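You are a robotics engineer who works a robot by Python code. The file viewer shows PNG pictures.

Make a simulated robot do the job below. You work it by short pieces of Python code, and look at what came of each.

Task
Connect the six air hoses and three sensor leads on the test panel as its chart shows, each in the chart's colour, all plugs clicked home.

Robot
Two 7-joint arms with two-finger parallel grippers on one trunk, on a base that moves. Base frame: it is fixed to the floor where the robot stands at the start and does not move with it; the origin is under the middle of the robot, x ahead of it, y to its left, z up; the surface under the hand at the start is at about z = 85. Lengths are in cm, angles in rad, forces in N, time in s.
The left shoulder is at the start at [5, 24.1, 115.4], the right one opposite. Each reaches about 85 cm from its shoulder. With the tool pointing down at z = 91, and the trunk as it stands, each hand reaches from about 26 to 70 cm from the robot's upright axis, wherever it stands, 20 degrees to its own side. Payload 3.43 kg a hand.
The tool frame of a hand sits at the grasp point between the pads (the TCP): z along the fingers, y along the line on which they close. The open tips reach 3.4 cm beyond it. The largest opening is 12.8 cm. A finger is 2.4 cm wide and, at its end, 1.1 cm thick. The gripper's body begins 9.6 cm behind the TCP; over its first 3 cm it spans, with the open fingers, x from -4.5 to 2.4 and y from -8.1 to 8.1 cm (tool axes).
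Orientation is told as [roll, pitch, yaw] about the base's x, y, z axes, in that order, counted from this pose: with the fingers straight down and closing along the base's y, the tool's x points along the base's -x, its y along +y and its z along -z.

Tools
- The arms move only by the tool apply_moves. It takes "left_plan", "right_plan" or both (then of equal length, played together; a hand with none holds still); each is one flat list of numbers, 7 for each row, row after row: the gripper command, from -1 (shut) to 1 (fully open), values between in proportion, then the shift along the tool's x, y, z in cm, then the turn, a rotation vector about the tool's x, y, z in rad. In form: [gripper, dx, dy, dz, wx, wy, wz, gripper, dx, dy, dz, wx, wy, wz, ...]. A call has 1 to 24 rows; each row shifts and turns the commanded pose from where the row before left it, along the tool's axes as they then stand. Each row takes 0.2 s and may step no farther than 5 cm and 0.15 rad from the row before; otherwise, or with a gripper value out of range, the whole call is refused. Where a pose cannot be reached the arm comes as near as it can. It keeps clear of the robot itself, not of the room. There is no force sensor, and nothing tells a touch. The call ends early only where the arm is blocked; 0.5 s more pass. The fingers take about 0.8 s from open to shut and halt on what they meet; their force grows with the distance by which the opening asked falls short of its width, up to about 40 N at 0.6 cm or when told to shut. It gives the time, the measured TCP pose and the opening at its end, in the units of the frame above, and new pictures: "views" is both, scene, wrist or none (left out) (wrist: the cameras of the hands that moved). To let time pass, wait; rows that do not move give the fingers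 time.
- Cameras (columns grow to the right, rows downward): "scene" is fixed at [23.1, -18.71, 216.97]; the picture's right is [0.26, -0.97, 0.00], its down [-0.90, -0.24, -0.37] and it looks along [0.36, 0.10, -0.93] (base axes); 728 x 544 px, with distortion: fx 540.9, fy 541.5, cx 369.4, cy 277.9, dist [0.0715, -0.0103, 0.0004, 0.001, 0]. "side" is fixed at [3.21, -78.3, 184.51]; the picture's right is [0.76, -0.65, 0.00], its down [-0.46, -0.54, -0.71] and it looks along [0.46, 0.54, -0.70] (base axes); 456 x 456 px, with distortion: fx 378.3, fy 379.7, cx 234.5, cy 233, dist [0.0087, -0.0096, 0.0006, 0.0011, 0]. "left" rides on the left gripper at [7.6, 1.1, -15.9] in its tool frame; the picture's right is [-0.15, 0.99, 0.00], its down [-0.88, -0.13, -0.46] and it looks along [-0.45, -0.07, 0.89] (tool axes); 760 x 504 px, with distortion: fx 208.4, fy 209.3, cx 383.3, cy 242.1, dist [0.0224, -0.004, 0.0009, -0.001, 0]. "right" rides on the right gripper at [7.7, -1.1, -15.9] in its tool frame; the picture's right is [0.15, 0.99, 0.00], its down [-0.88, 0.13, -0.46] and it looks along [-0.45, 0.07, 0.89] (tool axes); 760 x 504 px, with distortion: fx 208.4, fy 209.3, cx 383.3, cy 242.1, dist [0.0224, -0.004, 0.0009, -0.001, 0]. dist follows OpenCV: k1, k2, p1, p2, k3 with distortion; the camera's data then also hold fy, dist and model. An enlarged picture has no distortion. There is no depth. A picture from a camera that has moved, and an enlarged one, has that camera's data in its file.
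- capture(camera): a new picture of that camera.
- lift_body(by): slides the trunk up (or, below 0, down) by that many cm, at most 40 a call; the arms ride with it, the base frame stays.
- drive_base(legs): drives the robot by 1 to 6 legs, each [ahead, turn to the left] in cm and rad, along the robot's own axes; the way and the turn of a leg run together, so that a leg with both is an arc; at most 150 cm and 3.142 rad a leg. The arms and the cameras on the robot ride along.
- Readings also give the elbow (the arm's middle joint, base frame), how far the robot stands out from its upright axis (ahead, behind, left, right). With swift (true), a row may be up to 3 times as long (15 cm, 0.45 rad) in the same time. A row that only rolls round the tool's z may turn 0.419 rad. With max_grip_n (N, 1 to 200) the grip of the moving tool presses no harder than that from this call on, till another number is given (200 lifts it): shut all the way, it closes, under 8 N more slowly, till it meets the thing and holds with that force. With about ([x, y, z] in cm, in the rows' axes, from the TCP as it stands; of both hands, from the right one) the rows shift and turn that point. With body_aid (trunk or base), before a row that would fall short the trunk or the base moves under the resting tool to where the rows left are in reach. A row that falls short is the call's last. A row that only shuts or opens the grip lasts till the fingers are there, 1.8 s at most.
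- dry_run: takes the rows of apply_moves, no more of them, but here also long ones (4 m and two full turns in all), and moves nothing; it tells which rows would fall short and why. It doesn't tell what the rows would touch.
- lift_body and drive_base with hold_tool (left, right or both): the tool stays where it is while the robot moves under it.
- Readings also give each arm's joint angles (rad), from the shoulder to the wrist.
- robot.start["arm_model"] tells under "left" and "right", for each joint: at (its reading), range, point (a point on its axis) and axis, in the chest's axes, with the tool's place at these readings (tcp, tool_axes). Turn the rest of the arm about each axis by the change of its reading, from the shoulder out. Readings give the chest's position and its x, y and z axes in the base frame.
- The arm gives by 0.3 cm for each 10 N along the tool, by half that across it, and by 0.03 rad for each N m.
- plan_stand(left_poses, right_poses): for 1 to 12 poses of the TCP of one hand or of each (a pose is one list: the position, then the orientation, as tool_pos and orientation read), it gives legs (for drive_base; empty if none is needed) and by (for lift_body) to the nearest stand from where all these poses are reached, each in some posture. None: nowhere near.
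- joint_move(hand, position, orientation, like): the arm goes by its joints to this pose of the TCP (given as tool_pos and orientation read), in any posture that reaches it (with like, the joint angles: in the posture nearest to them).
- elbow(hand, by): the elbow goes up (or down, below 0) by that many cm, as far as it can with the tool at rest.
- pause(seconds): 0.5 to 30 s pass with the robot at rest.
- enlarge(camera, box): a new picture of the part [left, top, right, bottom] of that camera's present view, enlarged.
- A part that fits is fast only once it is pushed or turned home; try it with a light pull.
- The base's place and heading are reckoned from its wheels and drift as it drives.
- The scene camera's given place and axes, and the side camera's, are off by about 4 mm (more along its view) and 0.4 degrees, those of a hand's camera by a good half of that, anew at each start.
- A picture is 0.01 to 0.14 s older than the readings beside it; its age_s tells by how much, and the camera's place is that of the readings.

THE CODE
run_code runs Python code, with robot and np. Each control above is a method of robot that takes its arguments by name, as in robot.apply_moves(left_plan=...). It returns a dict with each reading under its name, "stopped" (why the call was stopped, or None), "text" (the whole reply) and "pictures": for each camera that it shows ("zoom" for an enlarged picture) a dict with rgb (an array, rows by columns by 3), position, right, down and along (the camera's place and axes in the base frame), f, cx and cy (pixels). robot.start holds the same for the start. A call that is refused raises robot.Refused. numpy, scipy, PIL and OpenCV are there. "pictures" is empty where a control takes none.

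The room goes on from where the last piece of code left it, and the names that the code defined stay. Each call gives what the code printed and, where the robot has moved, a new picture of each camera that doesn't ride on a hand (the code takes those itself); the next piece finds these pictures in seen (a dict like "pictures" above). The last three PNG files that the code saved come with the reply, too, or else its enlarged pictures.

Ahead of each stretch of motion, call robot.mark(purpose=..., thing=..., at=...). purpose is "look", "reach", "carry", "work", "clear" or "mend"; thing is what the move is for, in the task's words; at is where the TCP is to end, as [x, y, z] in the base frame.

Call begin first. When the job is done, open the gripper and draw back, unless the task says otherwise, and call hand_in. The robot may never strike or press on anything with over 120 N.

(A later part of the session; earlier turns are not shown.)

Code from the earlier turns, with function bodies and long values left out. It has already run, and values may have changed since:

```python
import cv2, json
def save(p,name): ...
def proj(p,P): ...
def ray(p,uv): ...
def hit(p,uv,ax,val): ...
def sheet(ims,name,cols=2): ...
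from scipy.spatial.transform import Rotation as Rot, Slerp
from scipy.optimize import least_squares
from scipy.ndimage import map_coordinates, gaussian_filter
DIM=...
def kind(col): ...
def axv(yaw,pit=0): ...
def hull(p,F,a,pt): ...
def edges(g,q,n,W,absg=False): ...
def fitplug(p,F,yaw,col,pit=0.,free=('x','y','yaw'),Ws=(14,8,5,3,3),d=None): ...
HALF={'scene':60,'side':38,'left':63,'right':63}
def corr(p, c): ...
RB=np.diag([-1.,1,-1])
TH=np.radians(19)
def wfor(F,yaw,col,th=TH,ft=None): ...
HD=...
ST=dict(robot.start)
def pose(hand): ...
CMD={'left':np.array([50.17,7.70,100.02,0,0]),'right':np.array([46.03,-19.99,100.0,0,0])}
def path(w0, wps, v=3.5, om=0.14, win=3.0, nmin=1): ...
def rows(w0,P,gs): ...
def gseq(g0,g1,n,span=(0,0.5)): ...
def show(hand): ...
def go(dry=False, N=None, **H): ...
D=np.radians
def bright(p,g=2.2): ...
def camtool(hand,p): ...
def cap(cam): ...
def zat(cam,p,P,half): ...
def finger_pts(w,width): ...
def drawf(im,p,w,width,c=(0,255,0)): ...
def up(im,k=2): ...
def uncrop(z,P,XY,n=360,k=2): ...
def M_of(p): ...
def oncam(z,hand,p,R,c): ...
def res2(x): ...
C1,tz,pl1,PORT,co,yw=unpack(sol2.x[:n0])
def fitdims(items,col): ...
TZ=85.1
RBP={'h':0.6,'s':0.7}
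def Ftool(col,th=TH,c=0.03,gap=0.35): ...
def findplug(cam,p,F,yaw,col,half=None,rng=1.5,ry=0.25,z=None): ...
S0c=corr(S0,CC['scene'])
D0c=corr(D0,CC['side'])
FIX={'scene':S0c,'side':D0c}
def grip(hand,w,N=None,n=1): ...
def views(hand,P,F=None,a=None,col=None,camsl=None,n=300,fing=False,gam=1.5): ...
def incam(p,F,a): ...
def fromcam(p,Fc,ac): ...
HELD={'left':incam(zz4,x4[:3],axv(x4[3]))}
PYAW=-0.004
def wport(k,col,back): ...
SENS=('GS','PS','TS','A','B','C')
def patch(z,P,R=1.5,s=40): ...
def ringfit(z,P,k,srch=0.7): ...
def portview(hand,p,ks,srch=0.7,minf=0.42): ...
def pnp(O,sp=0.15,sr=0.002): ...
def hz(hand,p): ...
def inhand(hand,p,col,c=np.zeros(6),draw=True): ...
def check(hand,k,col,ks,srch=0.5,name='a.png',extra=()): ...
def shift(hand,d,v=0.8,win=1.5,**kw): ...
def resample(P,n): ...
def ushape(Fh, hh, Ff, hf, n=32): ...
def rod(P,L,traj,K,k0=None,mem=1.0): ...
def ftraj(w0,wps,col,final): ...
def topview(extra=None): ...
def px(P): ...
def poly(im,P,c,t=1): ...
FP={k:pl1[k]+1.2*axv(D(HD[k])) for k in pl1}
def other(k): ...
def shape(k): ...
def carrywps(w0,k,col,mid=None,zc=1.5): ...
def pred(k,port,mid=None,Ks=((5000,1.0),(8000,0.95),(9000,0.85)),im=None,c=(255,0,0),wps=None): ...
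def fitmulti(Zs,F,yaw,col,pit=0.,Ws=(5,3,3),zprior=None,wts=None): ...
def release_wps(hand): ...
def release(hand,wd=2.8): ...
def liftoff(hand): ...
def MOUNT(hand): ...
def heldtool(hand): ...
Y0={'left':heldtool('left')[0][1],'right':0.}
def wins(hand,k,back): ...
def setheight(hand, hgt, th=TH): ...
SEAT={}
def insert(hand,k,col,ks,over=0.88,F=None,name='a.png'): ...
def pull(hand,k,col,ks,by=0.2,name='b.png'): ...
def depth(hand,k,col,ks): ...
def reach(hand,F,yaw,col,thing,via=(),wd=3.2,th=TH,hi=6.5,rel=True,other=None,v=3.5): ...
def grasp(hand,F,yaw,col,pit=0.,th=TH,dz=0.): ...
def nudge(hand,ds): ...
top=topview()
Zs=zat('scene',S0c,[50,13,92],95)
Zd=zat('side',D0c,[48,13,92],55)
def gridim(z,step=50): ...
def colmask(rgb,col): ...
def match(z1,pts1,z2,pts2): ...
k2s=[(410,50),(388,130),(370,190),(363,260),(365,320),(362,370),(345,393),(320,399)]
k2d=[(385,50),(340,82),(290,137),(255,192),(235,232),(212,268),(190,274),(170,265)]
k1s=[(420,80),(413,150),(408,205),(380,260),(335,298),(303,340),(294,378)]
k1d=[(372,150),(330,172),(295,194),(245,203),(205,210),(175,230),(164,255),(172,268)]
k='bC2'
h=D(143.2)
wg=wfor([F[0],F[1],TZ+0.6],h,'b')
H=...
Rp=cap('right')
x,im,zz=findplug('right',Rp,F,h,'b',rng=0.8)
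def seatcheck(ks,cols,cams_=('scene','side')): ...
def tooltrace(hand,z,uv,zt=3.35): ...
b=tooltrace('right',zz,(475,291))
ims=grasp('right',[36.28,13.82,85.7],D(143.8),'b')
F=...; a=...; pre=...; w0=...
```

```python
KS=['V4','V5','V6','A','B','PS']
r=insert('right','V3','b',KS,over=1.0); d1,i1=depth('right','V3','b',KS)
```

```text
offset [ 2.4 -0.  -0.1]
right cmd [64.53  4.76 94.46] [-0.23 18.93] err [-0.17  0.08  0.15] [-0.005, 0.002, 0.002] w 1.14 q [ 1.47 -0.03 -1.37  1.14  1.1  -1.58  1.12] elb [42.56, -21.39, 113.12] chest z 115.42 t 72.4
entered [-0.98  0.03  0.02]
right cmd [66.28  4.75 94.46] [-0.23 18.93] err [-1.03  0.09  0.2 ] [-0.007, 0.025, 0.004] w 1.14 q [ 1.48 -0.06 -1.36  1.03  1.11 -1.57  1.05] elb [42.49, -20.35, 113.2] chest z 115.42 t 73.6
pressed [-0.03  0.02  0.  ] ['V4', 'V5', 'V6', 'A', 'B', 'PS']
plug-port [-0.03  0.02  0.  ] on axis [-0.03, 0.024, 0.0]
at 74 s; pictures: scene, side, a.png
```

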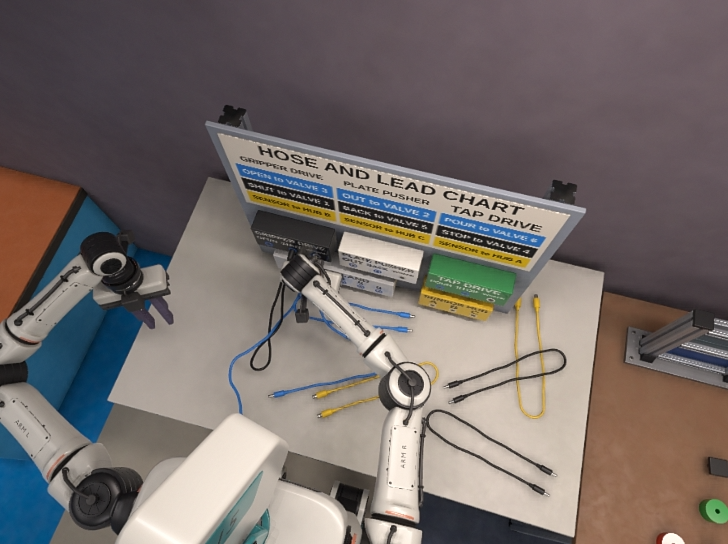

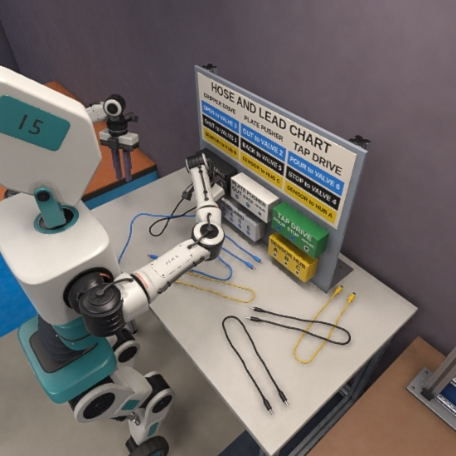

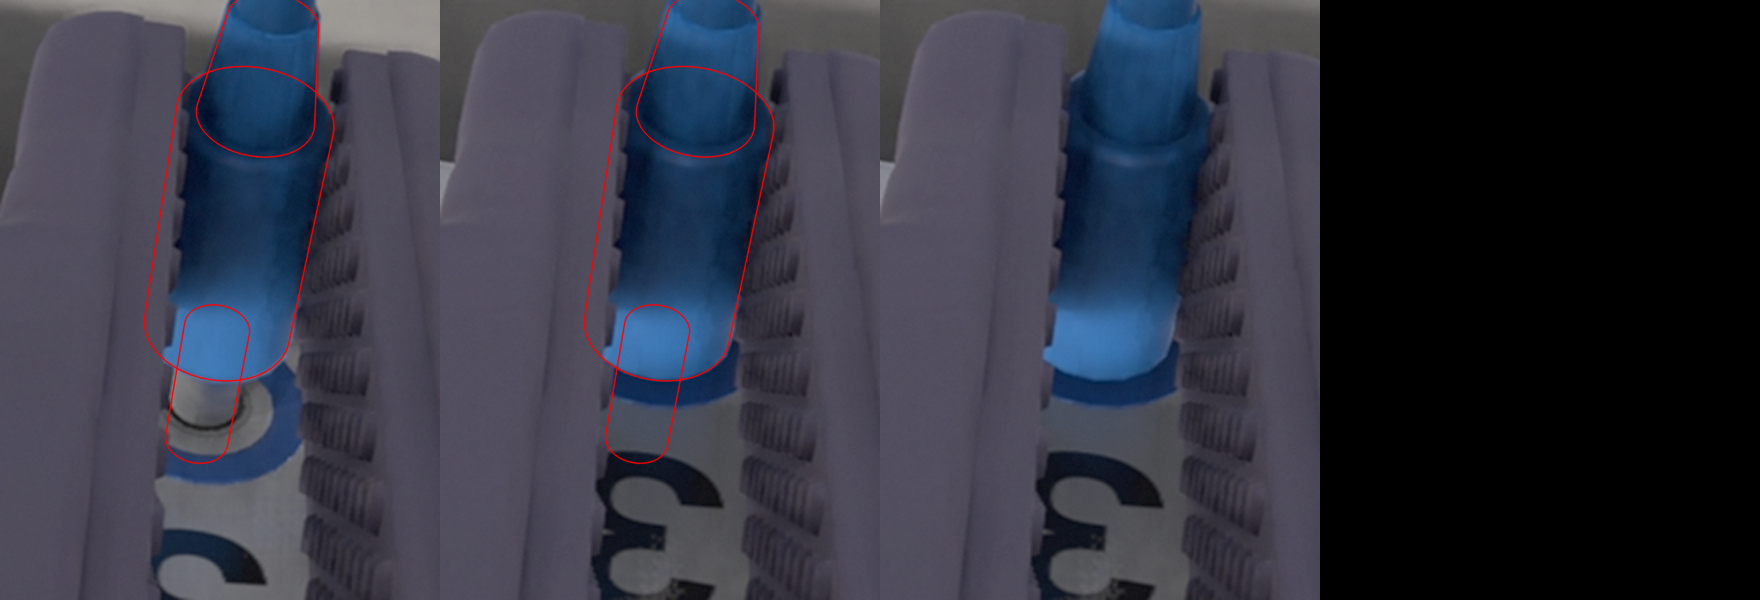

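```python
pull('right','V3','b',KS,by=0.25); d1,i1=depth('right','V3','b',KS)
# poses get a sixth number: a roll about the plug's axis
def Rw(yaw,tilt,roll=0): return Rot.from_euler('ZXY',[yaw,roll,-tilt]).as_matrix()@RB
def W6(w): w=np.array(w,float); return np.r_[w,np.zeros(6-len(w))]
ROLL={'left':0.,'right':0.}
def path(w0,wps,v=3.5,om=0.14,win=3.0,nmin=1):
    W=[W6(w0)]; T=[0.]
    for w in wps:
        vv=v
        if isinstance(w,tuple): w,vv=w
        w=W6(w); d=w-W[-1]; ang=max(Rot.from_matrix(Rw(*(W[-1]+d*t)[3:]).T@Rw(*(W[-1]+d*(t+0.01))[3:])).magnitude()*100 for t in(0,0.5,0.99))
        T.append(T[-1]+max(np.linalg.norm(d[:3])/vv,ang/om,1e-3)); W.append(w)
    W=np.array(W); T=np.array(T); tot=T[-1]+win; n=max(int(np.ceil(tot-1e-6)),nmin); ks=np.linspace(0,win,41)
    out=np.array([[np.interp(tot*i/n-ks,T,W[:,j]).mean() for j in range(6)] for i in range(1,n+1)]); out[-1]=W[-1]; return out
def rows(w0,P,gs):
    out=[]; p=np.array(w0[:3]); R=Rw(*w0[3:])
    for w,g in zip(P,gs):
        R2=Rw(*w[3:]); out+= [float(np.clip(g/6.4-1,-1,1))]+list(map(float,R.T@(w[:3]-p)))+list(map(float,Rot.from_matrix(R.T@R2).as_rotvec())); p=w[:3];R=R2
    return out
for h_ in CMD: CMD[h_]=W6(CMD[h_])
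def T3(x,y=None,z=None): return np.r_[x,0,0,0] if y is None else np.array([x,y,z,0,0,0.])
def show(hand):
    p,R=pose(hand); w=CMD[hand]; e=Rot.from_matrix(R@Rw(*w[3:]).T).as_rotvec()
    print(hand,'cmd',w[:3],np.degrees(w[3:]),'err',p-w[:3],np.round(e,3).tolist(),'w',ST[hand+'_width'],'q',np.array(ST[hand+'_joint angles']),'elb',ST[hand+'_elbow'],'t',ST['time_s'])
def wfor(F,yaw,col,th=TH,ft=None): return np.r_[np.array(F)-Rw(yaw,th)@(Ftool(col,th) if ft is None else ft),yaw,th,0]
def wins(hand,k,back,roll=0.):
    Ft,at=heldtool(hand); th=np.arctan2(at[2],-at[0]); return np.r_[PORT[k]-back*axv(PYAW)-Rw(PYAW,th,roll)@Ft,PYAW,th,roll]
def shift(hand,d,v=0.8,win=1.5,**kw): return go(**{hand:dict(wps=[CMD[hand]+T3(d)],v=v,win=win)},**kw)
def liftoff(hand): return (CMD[hand]+T3(-1.8,0,3.2),2.2)
def finger_pts(w,width):
    R=Rw(*w[3:]); return [np.array([w[:3]+R@[x,s*(width/2),z] for x,z in((1.2,-2),(1.2,3.4),(-1.2,3.4),(-1.2,-2))]) for s in(1,-1)]
def reach(hand,F,yaw,col,thing,via=(),wd=3.0,th=TH,hi=6.5,rel=True,other=None,v=3.5,dry=False,purpose='reach'):
    wg=wfor([F[0],F[1],TZ+RBP[kind(col)]],yaw,col,th)
    H={hand:dict(wps=([liftoff(hand)] if rel else [])+[W6(w) for w in via]+[wg+T3(0,0,hi),(wg+T3(0,0,3.3),2)],g=wd,v=v,om=0.148,win=2.5)}
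    if other: H.update(other)
    if dry: return go(dry=True,**H)
    if rel: release(hand,max(wd,2.6))
    robot.mark(purpose=purpose,thing=thing,at=wg[:3].tolist()); return go(**H)
def insert(hand,k,col,ks,over=1.0,name='a.png'):
    p=cap(hand); O,_=portview(hand,p,ks,0.5); c=pnp(O); F,a=fromcam(corr(p,c),*HELD[hand]); d=PORT[k]-F; n=axv(PYAW); dep=d@n; lat=d-dep*n; print('offset',d)
    w0=CMD[hand].copy(); seat=w0+T3(d); SEAT[hand]=seat
    robot.mark(purpose='work',thing='push plug home in '+NAME[k],at=seat[:3].tolist())
    Lt=DIM[kind(col)]['Lt']; e=Lt-0.65
    go(**{hand:dict(wps=[w0+T3(lat+max(dep-Lt-0.35,0.05)*n),seat-T3(e*n)],v=0.7,win=1.5)})
    p=cap(hand); O,_=portview(hand,p,ks,0.5); c=pnp(O); F,a=fromcam(corr(p,c),*HELD[hand]); print('entered',F-PORT[k]); ims=inhand(hand,p,col,c)[:1]
    if (F-PORT[k])[0]<-Lt+0.2:
        print('NOT IN'); sheet(ims,name,4); return False
    go(**{hand:dict(wps=[seat+T3(over*n)],v=0.5,win=1.2)})
    d,i=depth(hand,k,col,ks); sheet(ims+i,name,3); return d
def pull(hand,k,col,ks,by=0.25):
    w=SEAT[hand]-T3(by*axv(PYAW)); robot.mark(purpose='work',thing='light pull on the plug in '+NAME[k],at=w[:3].tolist())
    go(**{hand:dict(wps=[w],v=0.55,win=1)}); return depth(hand,k,col,ks)
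NAME={'OPEN':'GRIPPER DRIVE OPEN','SHUT':'GRIPPER DRIVE SHUT','GS':'GRIPPER DRIVE SENSOR','OUT':'PLATE PUSHER OUT','BACK':'PLATE PUSHER BACK','PS':'PLATE PUSHER SENSOR','POUR':'TAP DRIVE POUR','STOP':'TAP DRIVE STOP','TS':'TAP DRIVE SENSOR','A':'HUB A','B':'HUB B','C':'HUB C',**{'V%d'%i:'VALVE %d'%i for i in range(1,7)}}
Sp=cap('scene'); F0=hit(Sp,(271,396),2,85.7)
x,im,zz=findplug('scene',Sp,F0,D(113),'b',rng=1.5); FbC=x.copy(); sheet([im,zat('side',D0c,[42,8,88],50)],'a.png')
th=D(23); 
for roll in(0,10,16):
    ft=Ftool('b',th); R=Rw(0,th,D(roll)); w=np.r_[PORT['OPEN']+[1,0,0]-R@ft,0,th,D(roll)]; print(roll,'wrist',w[:3]-23.6*R[:,2])
    go(dry=True,right=dict(wps=[[52,10,112,0,th,0],w]))
```

```text
right cmd [65.03  4.76 94.46] [-0.23 18.93] err [0.04 0.11 0.04] [-0.003, -0.004, 0.002] w 1.14 q [ 1.47 -0.04 -1.36  1.1   1.09 -1.57  1.1 ] elb [42.64, -20.92, 112.75] chest z 115.61 t 74.6
pulled [-0.03  0.02  0.01]
plug-port [-0.03  0.02  0.01] on axis [-0.017, 0.022, 0.0]
scene plug [38.21  8.93 85.7 ] 118.0 res 0.13
0 wrist [ 57.13  17.22 128.82]
rows 15 right hand would fall short: row 12, 13, 14, 15 (row 12: the arm would meet the robot's body; short by 3.1 cm and 0.0 rad; no clear posture reaches the last pose from here; it does with the tool turned by [0.175, -0.192, 0.07] rad about the base axes; with body_aid the robot looks for a place from which the rows are in reach)
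10 wrist [ 57.13  12.92 128.45]
rows 15 right hand would fall short: row 13, 14, 15 (row 13: the arm would meet the robot's body; short by 1.0 cm and 0.017 rad; no clear posture reaches the last pose from here; it does with the base 10.0 cm ahead and 0.0 to the left; it does with the tool turned by [0.244, -0.017, 0.105] rad about the base axes; with body_aid the robot looks for a place from which the rows are in reach)
16 wrist [ 57.13  10.4  127.86]
rows 15 every row is in reach
at 75 s; pictures: scene, side, b.png, a.png
```

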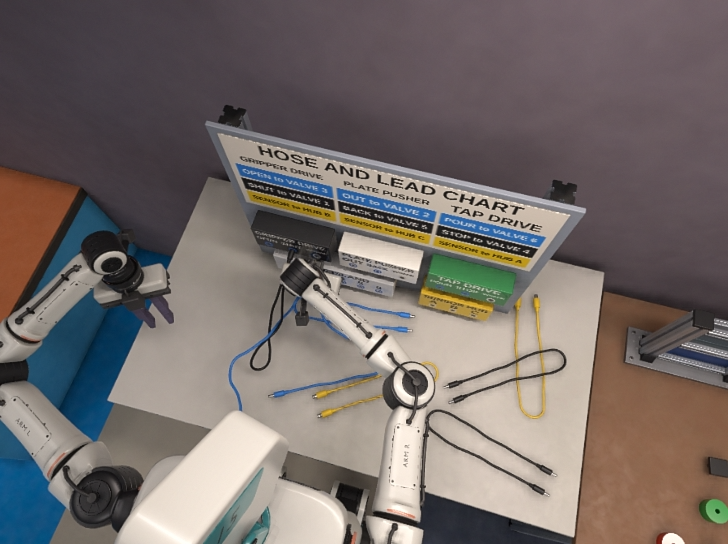

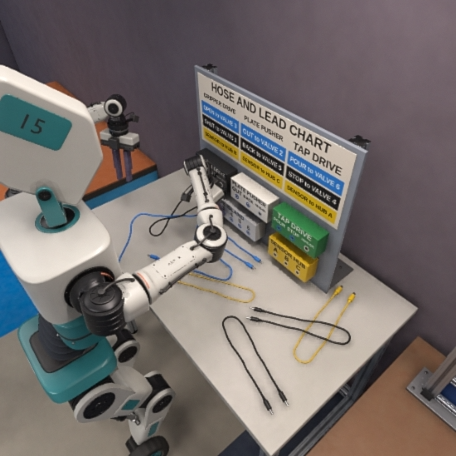

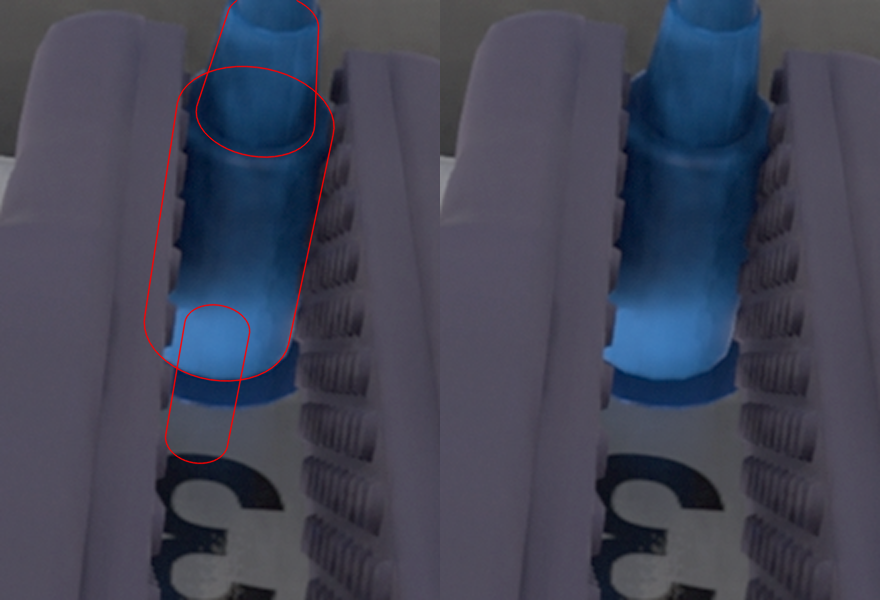

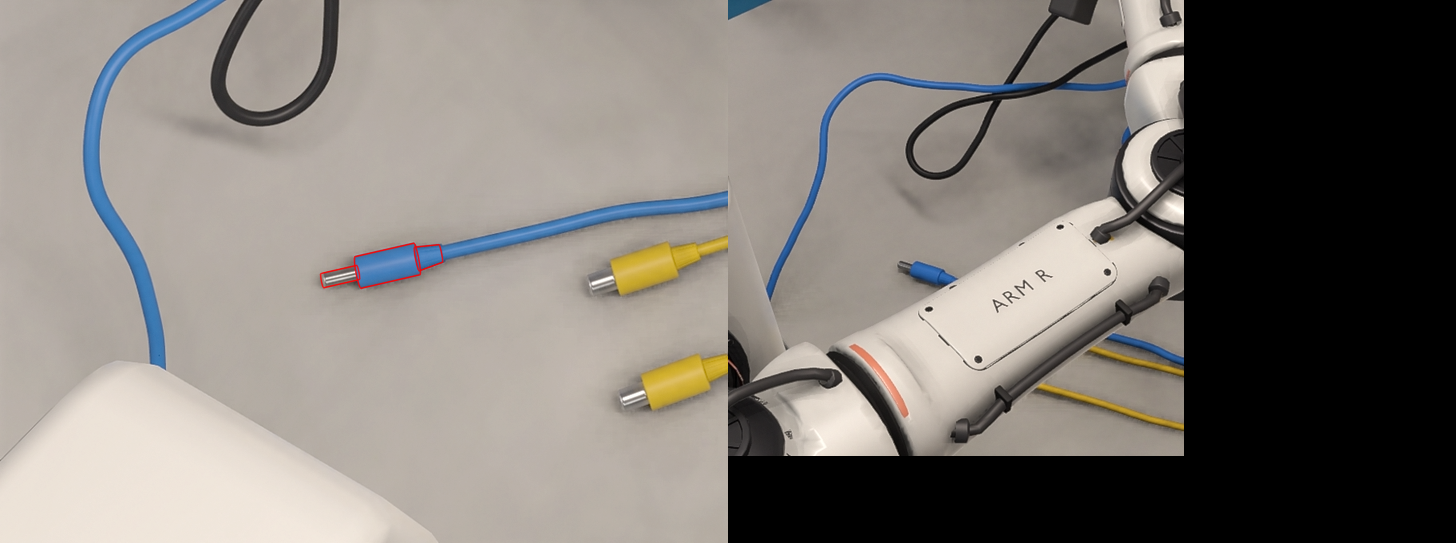

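```python
h=FbC[3]; F=FbC[:3]
reach('right',F,h,'b','blue hose plug for OPEN',via=[[56,-1,100,D(25),TH],[42,0,98,D(100),TH]],wd=2.8,hi=6)
Rp=cap('right'); x,im,zz=findplug('right',Rp,F,h,'b',rng=1.0); print('prior',F); sheet([Rp,im],'a.png')
sheet(seatcheck(['V1','V2','V3'],'kbb'),'b.png',3)
```

```text
right cmd [65.03  4.76 94.46] [-0.23 18.93  0.  ] err [ 0.01  0.07 -0.01] [-0.002, 0.0, 0.002] w 2.81 q [ 1.49 -0.03 -1.39  1.11  1.11 -1.55  1.11] elb [42.71, -21.36, 113.22] t 75.3
right cmd [39.42  6.64 92.04] [117.96  19.     0.  ] err [-0.   -0.02 -0.18] [0.003, 0.001, 0.006] w 2.81 q [ 1.29  0.24 -1.33  1.87  1.51 -1.51 -0.47] elb [41.06, -29.58, 107.4] t 79.6
right plug [38.08  8.92 85.7 ] 118.0 res 0.31
prior [38.21  8.93 85.7 ]
V1 scene [ 0.04 -0.01  0.  ] 0.26
V1 side [0.16 0.07 0.  ] 0.09
V2 scene [0.12 0.04 0.  ] 0.29
V2 side [0.2 0.1 0. ] 0.32
V3 scene [ 0.12 -0.01  0.  ] 0.3
V3 side [0.19 0.04 0.  ] 0.42
at 80 s; pictures: scene, side, a.png, b.png
```

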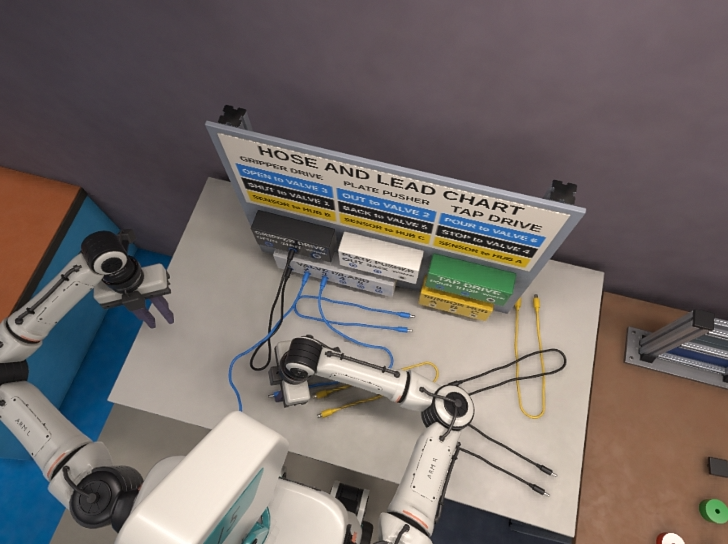

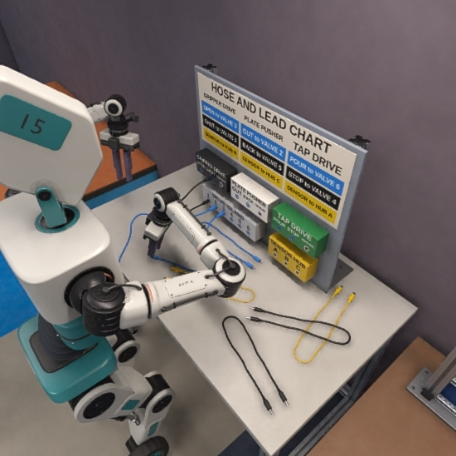

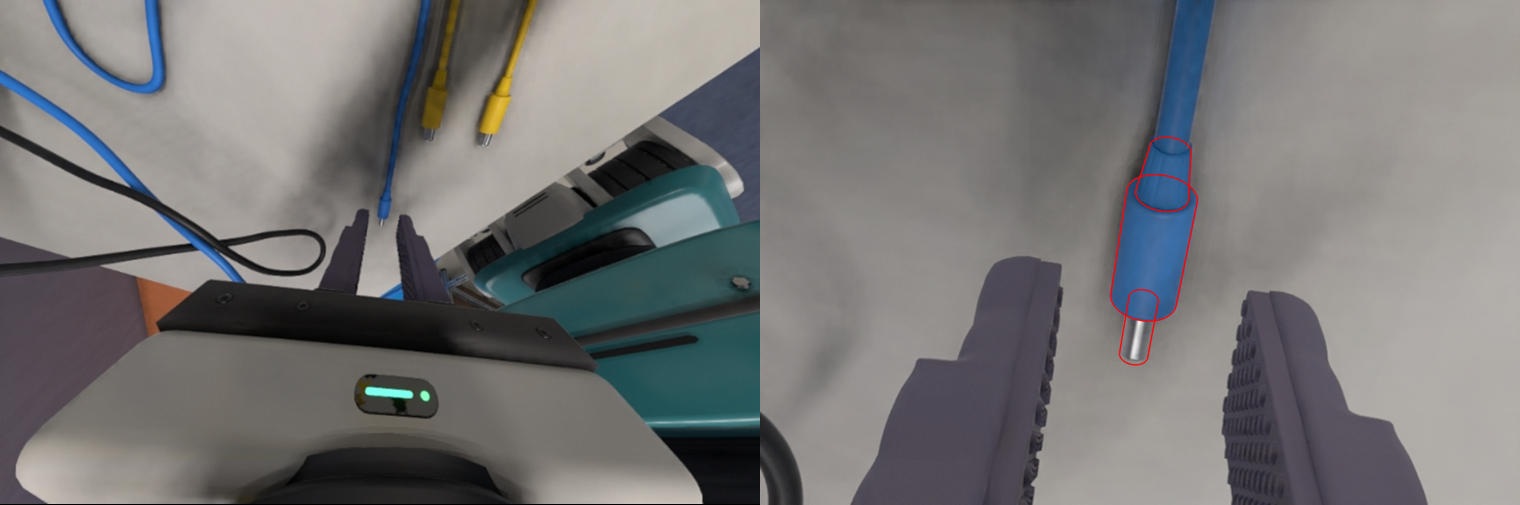

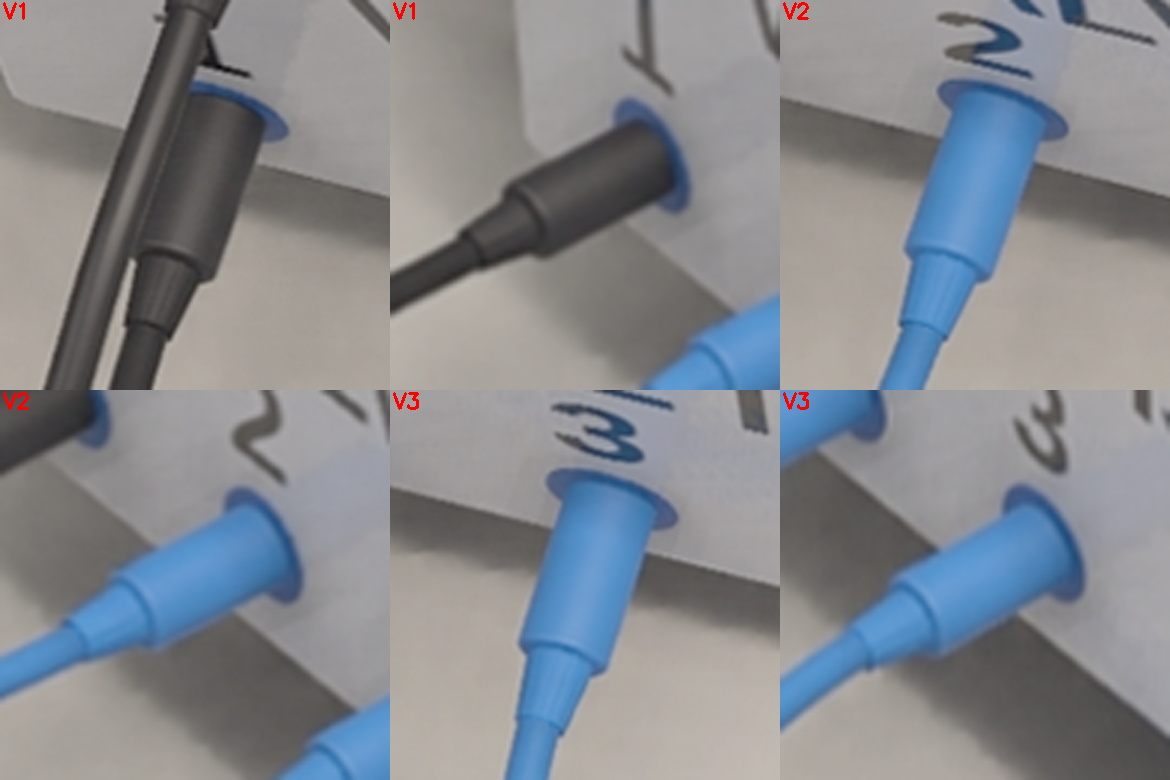

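```python
ims=grasp('right',[38.15,8.92,85.7],D(118),'b'); sheet(ims,'b.png',2)
if 0.95<ST['right_width']<1.3:
    ro=D(25); pre=wins('right','OPEN',2.5,ro); w0=CMD['right']
    wps=[(w0+T3(0,-0.5,3),2),[43,3,102,D(85),TH,0],[52,9,111,D(30),TH,D(15)],pre+T3(-2.5,-0.5,1.5),(pre,1.5)]
    go(dry=True,right=dict(wps=wps+[wins('right','OPEN',-1.2,ro)],om=0.148,win=2.2))
```

```text
right cmd [39.37  6.63 88.74] [118.  19.   0.] err [ 0.18 -0.01  0.05] [0.003, 0.001, 0.003] w 2.81 q [ 1.25  0.25 -1.4   1.87  1.46 -1.45 -0.5 ] elb [40.81, -29.84, 106.42] t 81.1
at grasp [-0.13 -0.11  0.  ] -0.08387869421324398 0.39250914706267814
in tool [-1.5   0.09  3.77] [-0.95 -0.    0.33] nominal [-1.46  0.    3.71]
held [-1.49  0.07  3.74]
right cmd [39.37  6.63 88.74] [118.  19.   0.] err [ 0.19 -0.03  0.04] [0.003, 0.001, 0.003] w 1.15 q [ 1.25  0.25 -1.4   1.87  1.46 -1.45 -0.49] elb [40.81, -29.84, 106.42] t 81.6
rows 22 every row is in reach
at 82 s; pictures: scene, side, b.png
```

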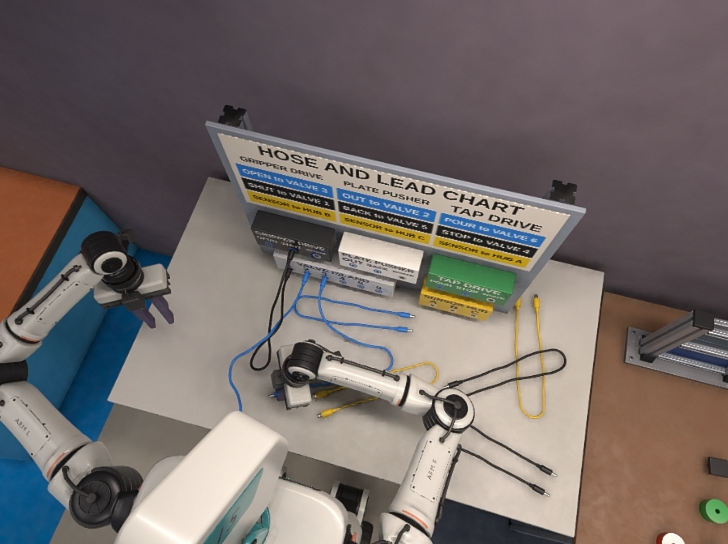

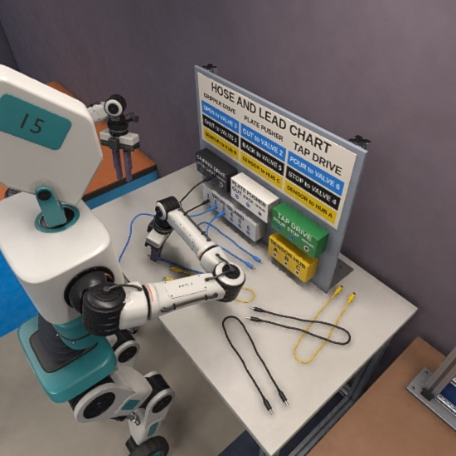

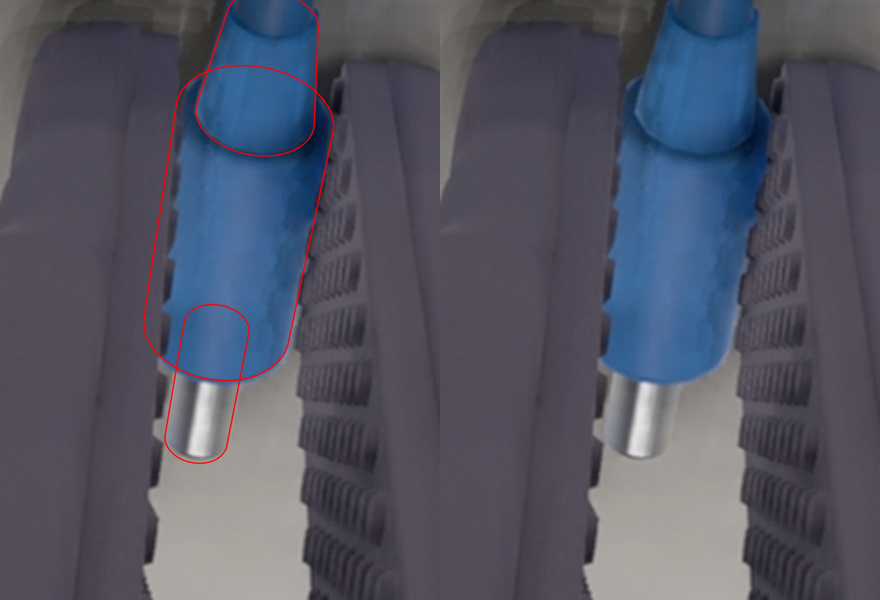

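```python
robot.mark(purpose='carry',thing='blue hose plug to GRIPPER DRIVE OPEN',at=wins('right','OPEN',0,ro)[:3].tolist())
go(right=dict(wps=wps,om=0.148,win=2.2))
KU=['OPEN','GS','OUT','BACK','PS','POUR','V4','V5','V6','A']
F,a,p,O=check('right','OPEN','b',KU); save(p,'c.png')
```

```text
right cmd [ 63.    15.89 106.81] [-0.23 19.02 25.  ] err [ 0.    0.08 -0.03] [0.003, -0.005, 0.001] w 1.15 q [ 1.62 -0.1  -1.23  1.08  1.3  -1.37  1.24] elb [42.5, -18.78, 117.54] t 86.2
code27:17: RuntimeWarning: invalid value encountered in divide
  T=np.vstack(T);Rr=np.concatenate(Rr);S=np.concatenate(S); w=np.clip(S/np.percentile(S,85),0,1)**2
Traceback (most recent call last):
  File "code55", line 5, in <module>
    F,a,p,O=check('right','OPEN','b',KU); save(p,'c.png')
            ~~~~~^^^^^^^^^^^^^^^^^^^^^^^
  File "code28", line 7, in check
    p=cap(hand); O,tiles=portview(hand,p,ks,srch); c=pnp(O); pc=corr(p,c); F,a=fromcam(pc,*HELD[hand]); F0,_=fromcam(p,*HELD[hand])
                         ~~~~~~~~^^^^^^^^^^^^^^^^
  File "code27", line 30, in portview
    z=zat(hand,p,PORT[k],63); Q,fr,im=ringfit(z,PORT[k],k,srch); tiles.append(im)
                                      ~~~~~~~^^^^^^^^^^^^^^^^^^
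  File "code27", line 18, in ringfit
    so=least_squares(lambda c:w*(np.linalg.norm(T-c,axis=1)-Rr),c,loss='cauchy',f_scale=0.7); c=so.x
ValueError: Residuals are not finite in the initial point.
at 87 s; pictures: scene, side, 590_zoom.png, 591_zoom.png, 592_zoom.png
```

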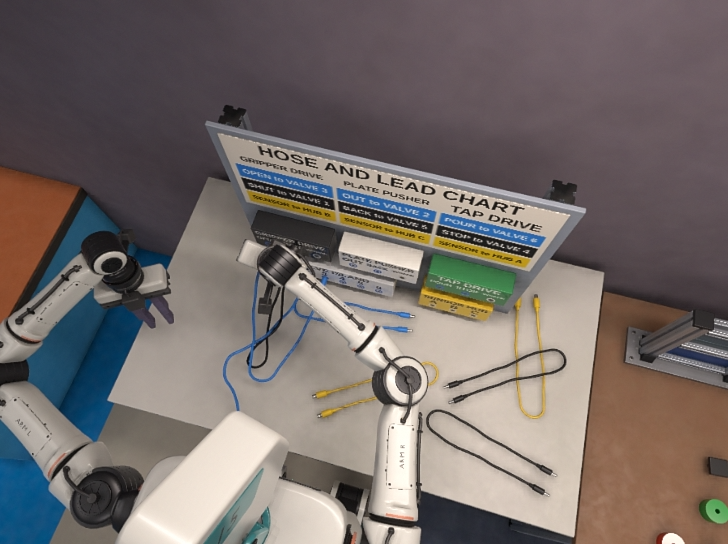

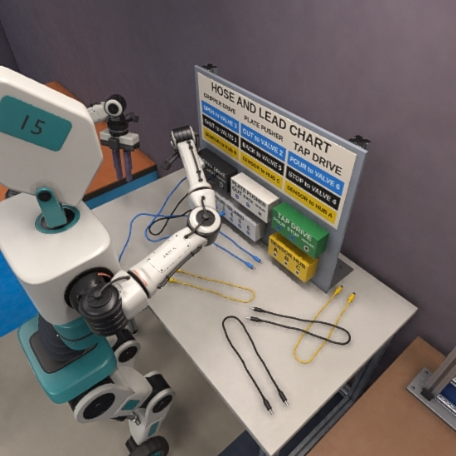

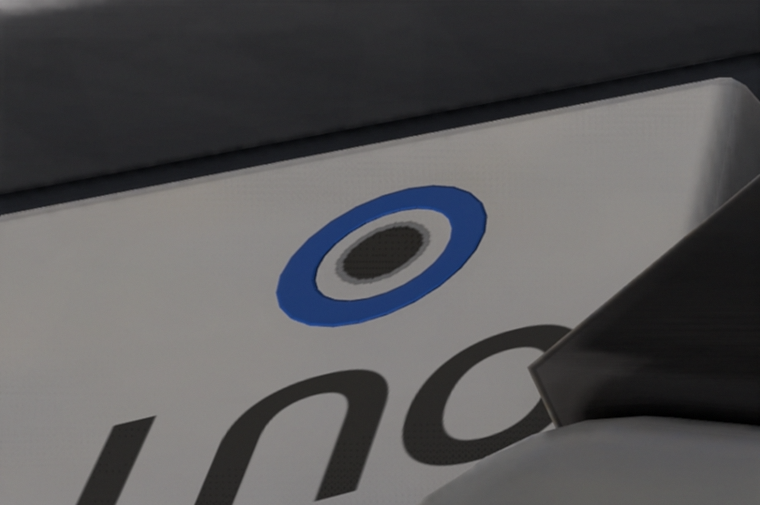

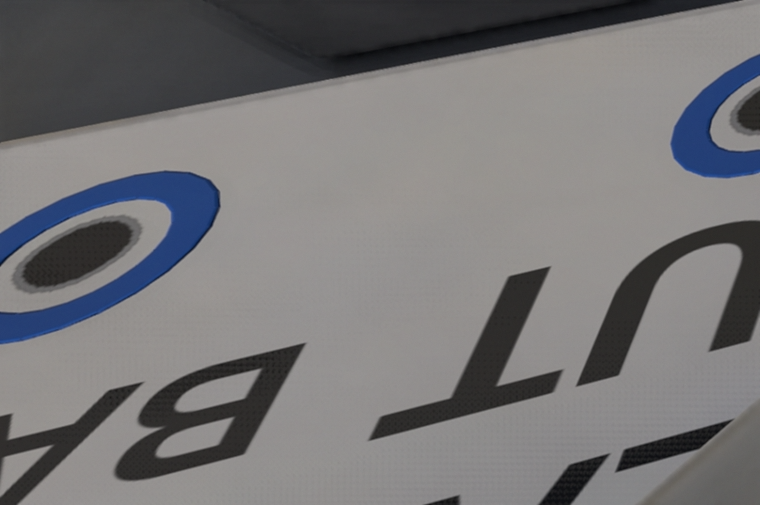

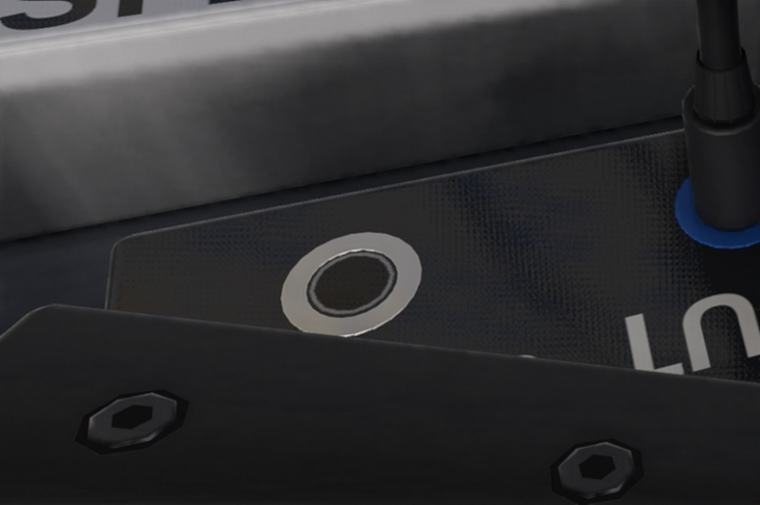

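```python
DONE={'V1':'k','V2':'b','V3':'b','SHUT':'k'}
def ringfit(z,P,k,srch=0.7):
    s=40; R=1.2+srch; pt=patch(z,P,R,s); c0=(pt.shape[0]-1)/2; f=pt.astype(float); absg=False
    if k in SENS:
        if k in DONE or k in('GS',): g=gaussian_filter(np.log(f.sum(-1)+30),1.0)*100; circ=[(0.95,1)]; absg=True
        else: g=-gaussian_filter(np.log(f.sum(-1)+30),1.0)*100; circ=[(0.51,1)]
        if k in('A','B','C') and k in DONE: g=-gaussian_filter(f[...,0]-f[...,2],1.0); absg=False
    else:
        g=gaussian_filter(f[...,2]-f[...,0]-(0.8*(f[...,1]-f[...,0]) if k in('POUR','STOP') else 0),1.0); circ=[(0.95,1)]+([] if k in DONE else [(0.62,-1)])
    ph=np.linspace(0,2*np.pi,72,endpoint=False); n=np.stack([np.cos(ph),np.sin(ph)],1)
    if k in DONE:
        hl=hull(z,P,axv(PYAW),(-3.0,0,0.8,0.8)); q=proj(z,P+0.95*np.stack([0*ph,-n[:,0],-n[:,1]],1)); n=n[[cv2.pointPolygonTest(hl,(float(a),float(b)),False)<0 for a,b in q]]
    gs=np.arange(-srch*s,srch*s+1,2); G=np.array([[i,j] for i in gs for j in gs])+c0; sc=0
    for r,sg in circ:
        a=G[:,None]+n*(r*s-2); b=G[:,None]+n*(r*s+2)
        d=sg*(map_coordinates(g,[a[...,1],a[...,0]],order=1)-map_coordinates(g,[b[...,1],b[...,0]],order=1)); sc=sc+np.sqrt(np.clip(np.abs(d) if absg else d,0,40)).mean(1)
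    c=G[np.argmax(sc)]
    for W in(4,3):
        T=[];Rr=[];S=[]
        for r,sg in circ:
            q=c+n*r*s; t,st=edges(sg*g,q,n,W,absg); T.append(q+n*t[:,None]); Rr.append(np.full(len(n),r*s)); S.append(st)
        T=np.vstack(T);Rr=np.concatenate(Rr);S=np.concatenate(S); w=np.clip(S/max(np.percentile(S,85),8),0,1)**2
        c=least_squares(lambda c:w*(np.linalg.norm(T-c,axis=1)-Rr),c,loss='cauchy',f_scale=0.7).x
    frac=np.sum((w>0.25)&(np.abs(np.linalg.norm(T-c,axis=1)-Rr)<1.5))/(72*len(circ))
    im=up(pt,2)
    for r,sg in circ: cv2.circle(im,tuple(np.round((c*2+0.5)*16).astype(int)),int(r*s*2*16),(255,0,0),1,cv2.LINE_AA,4)
    cv2.putText(im,'%s %.2f'%(k,frac),(3,16),0,0.6,(255,255,0),1)
    return P+np.array([0,-(c[0]-c0)/s,-(c[1]-c0)/s]),frac,im
def portview(hand,p,ks,srch=0.7,minf=0.45):
    O={};tiles=[]; t,M=MOUNT(hand)
    for k in ks:
        d=M_of(p).T@(PORT[k]-p['position']); uv=proj(p,PORT[k])
        if d[2]<=0 or abs(d[0]/d[2])>1.7 or not(15<uv[0]<745 and 8<uv[1]<496): continue
        dt=M@d; s_=(2.4-t[0])/dt[0]; hp=t+dt*s_
        if 0<s_<1 and hp[2]<-9.7 and abs(hp[1])<6.0: continue
        z=zat(hand,p,PORT[k],63)
        try: Q,fr,im=ringfit(z,PORT[k],k,srch)
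        except Exception as e: continue
        tiles.append(im)
        if fr>minf: O[k]=({a:b for a,b in z.items() if a!='rgb'},proj(z,Q),round(float(fr),2))
    global TILES; TILES=tiles
    return O,tiles
def resid(O):
    c=pnp(O); print({k:(hit(corr(z,c),uv,0,PORT[k][0])-PORT[k])[1:].round(2).tolist() for k,(z,uv,fr) in O.items()})
KU=['OPEN','SHUT','GS','OUT','BACK','PS','V1','V2','V3','V4','V5','V6','A']
F,a,p,O=check('right','OPEN','b',KU); save(p,'c.png'); resid(O); sheet(TILES,'b.png',6)
```

```text
used {'OPEN': 0.53, 'SHUT': 0.67, 'GS': 1.0, 'OUT': 1.0, 'V2': 0.67, 'V3': 0.68, 'V4': 1.0, 'V5': 1.0, 'V6': 1.0} c [-0.15  0.05  0.04] [0.01 0.11 0.08]
plug-port (pnp) [-2.43 -0.01  0.06] axis [ 1. -0.  0.] (stated) [-2.5   0.09  0.08]
{'OPEN': [-0.01, 0.0], 'SHUT': [0.0, 0.01], 'GS': [0.04, -0.03], 'OUT': [-0.01, -0.01], 'V2': [0.0, 0.0], 'V3': [0.01, 0.01], 'V4': [-0.03, 0.0], 'V5': [-0.0, 0.01], 'V6': [-0.0, 0.0]}
at 87 s; pictures: a.png, c.png, b.png
```

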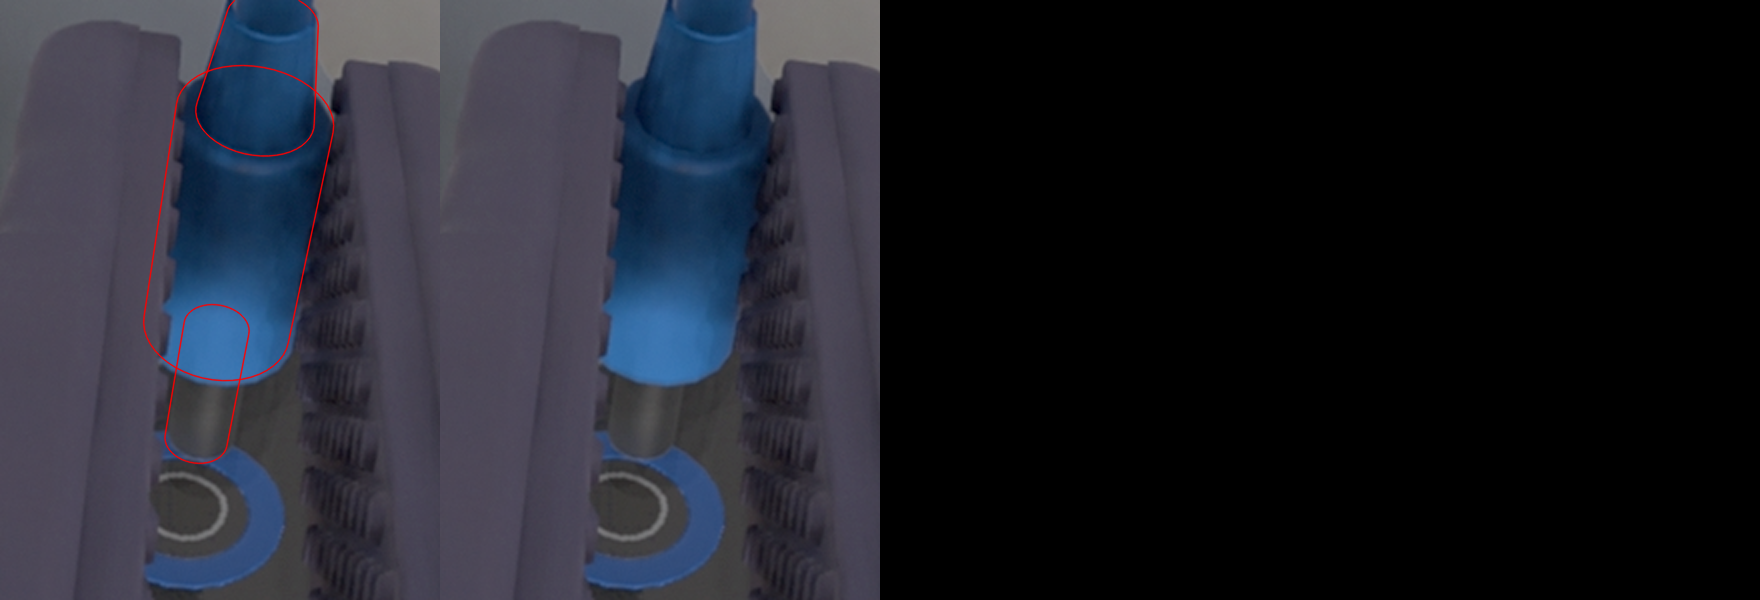

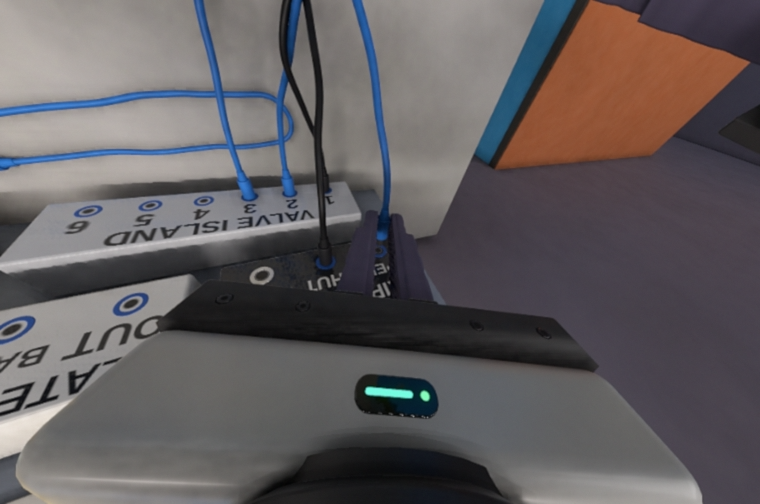

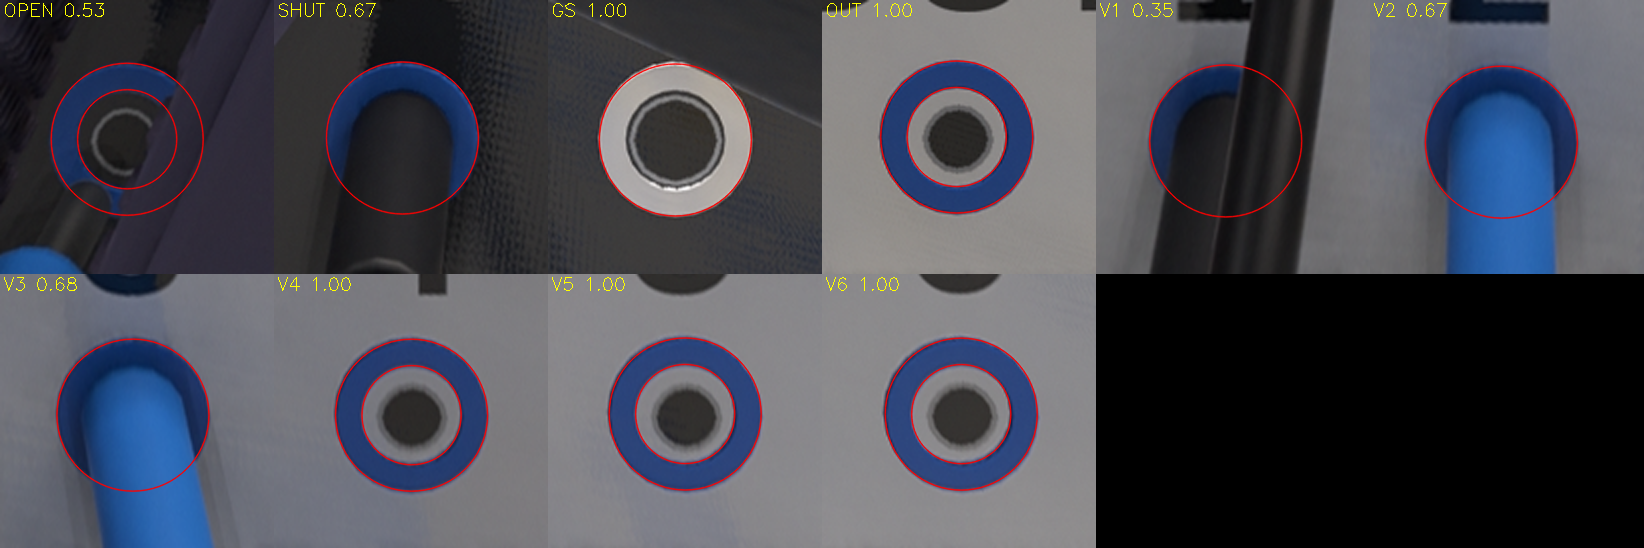

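```python
nudge('right',0.02)
KU=['SHUT','OUT','BACK','V2','V3','V4','V5','V6']
r=insert('right','OPEN','b',KU,over=1.0)
if r is not False and r>-0.1:
    d,i=pull('right','OPEN','b',KU); DONE['OPEN']='b'
Lp=cap('left')
Zs=zat('scene',S0c,[45,13,92],95); Zd=zat('side',D0c,[42,13,92],55); Zl=zat('left',Lp,[33,14,90],130)
sheet([gridim(Zs),gridim(Zd),gridim(Zl),Lp],'b.png')
```

```text
offset [ 2.4   0.   -0.04]
right cmd [ 64.63  15.89 106.77] [-0.23 19.02 25.  ] err [-0.22 -0.01 -0.04] [-0.003, 0.002, 0.001] w 1.15 q [ 1.63 -0.13 -1.22  0.98  1.31 -1.36  1.18] elb [42.37, -18.17, 117.77] t 87.7
entered [-0.98 -0.02 -0.  ]
right cmd [ 66.4   15.89 106.77] [-0.23 19.02 25.  ] err [-0.91  0.14  0.07] [-0.007, 0.02, 0.011] w 1.15 q [ 1.64 -0.18 -1.2   0.86  1.33 -1.37  1.09] elb [41.81, -16.42, 118.22] t 88.9
plug-port [-0.04  0.01  0.01] on axis [-0.036, 0.017, 0.0]
right cmd [ 65.15  15.89 106.77] [-0.23 19.02 25.  ] err [0.18 0.1  0.01] [0.001, -0.009, -0.0] w 1.15 q [ 1.65 -0.14 -1.24  0.95  1.33 -1.33  1.16] elb [41.98, -18.04, 118.09] t 89.9
plug-port [-0.06  0.02 -0.  ] on axis [-0.068, 0.015, 0.0]
at 90 s; pictures: scene, side, a.png, b.png
```

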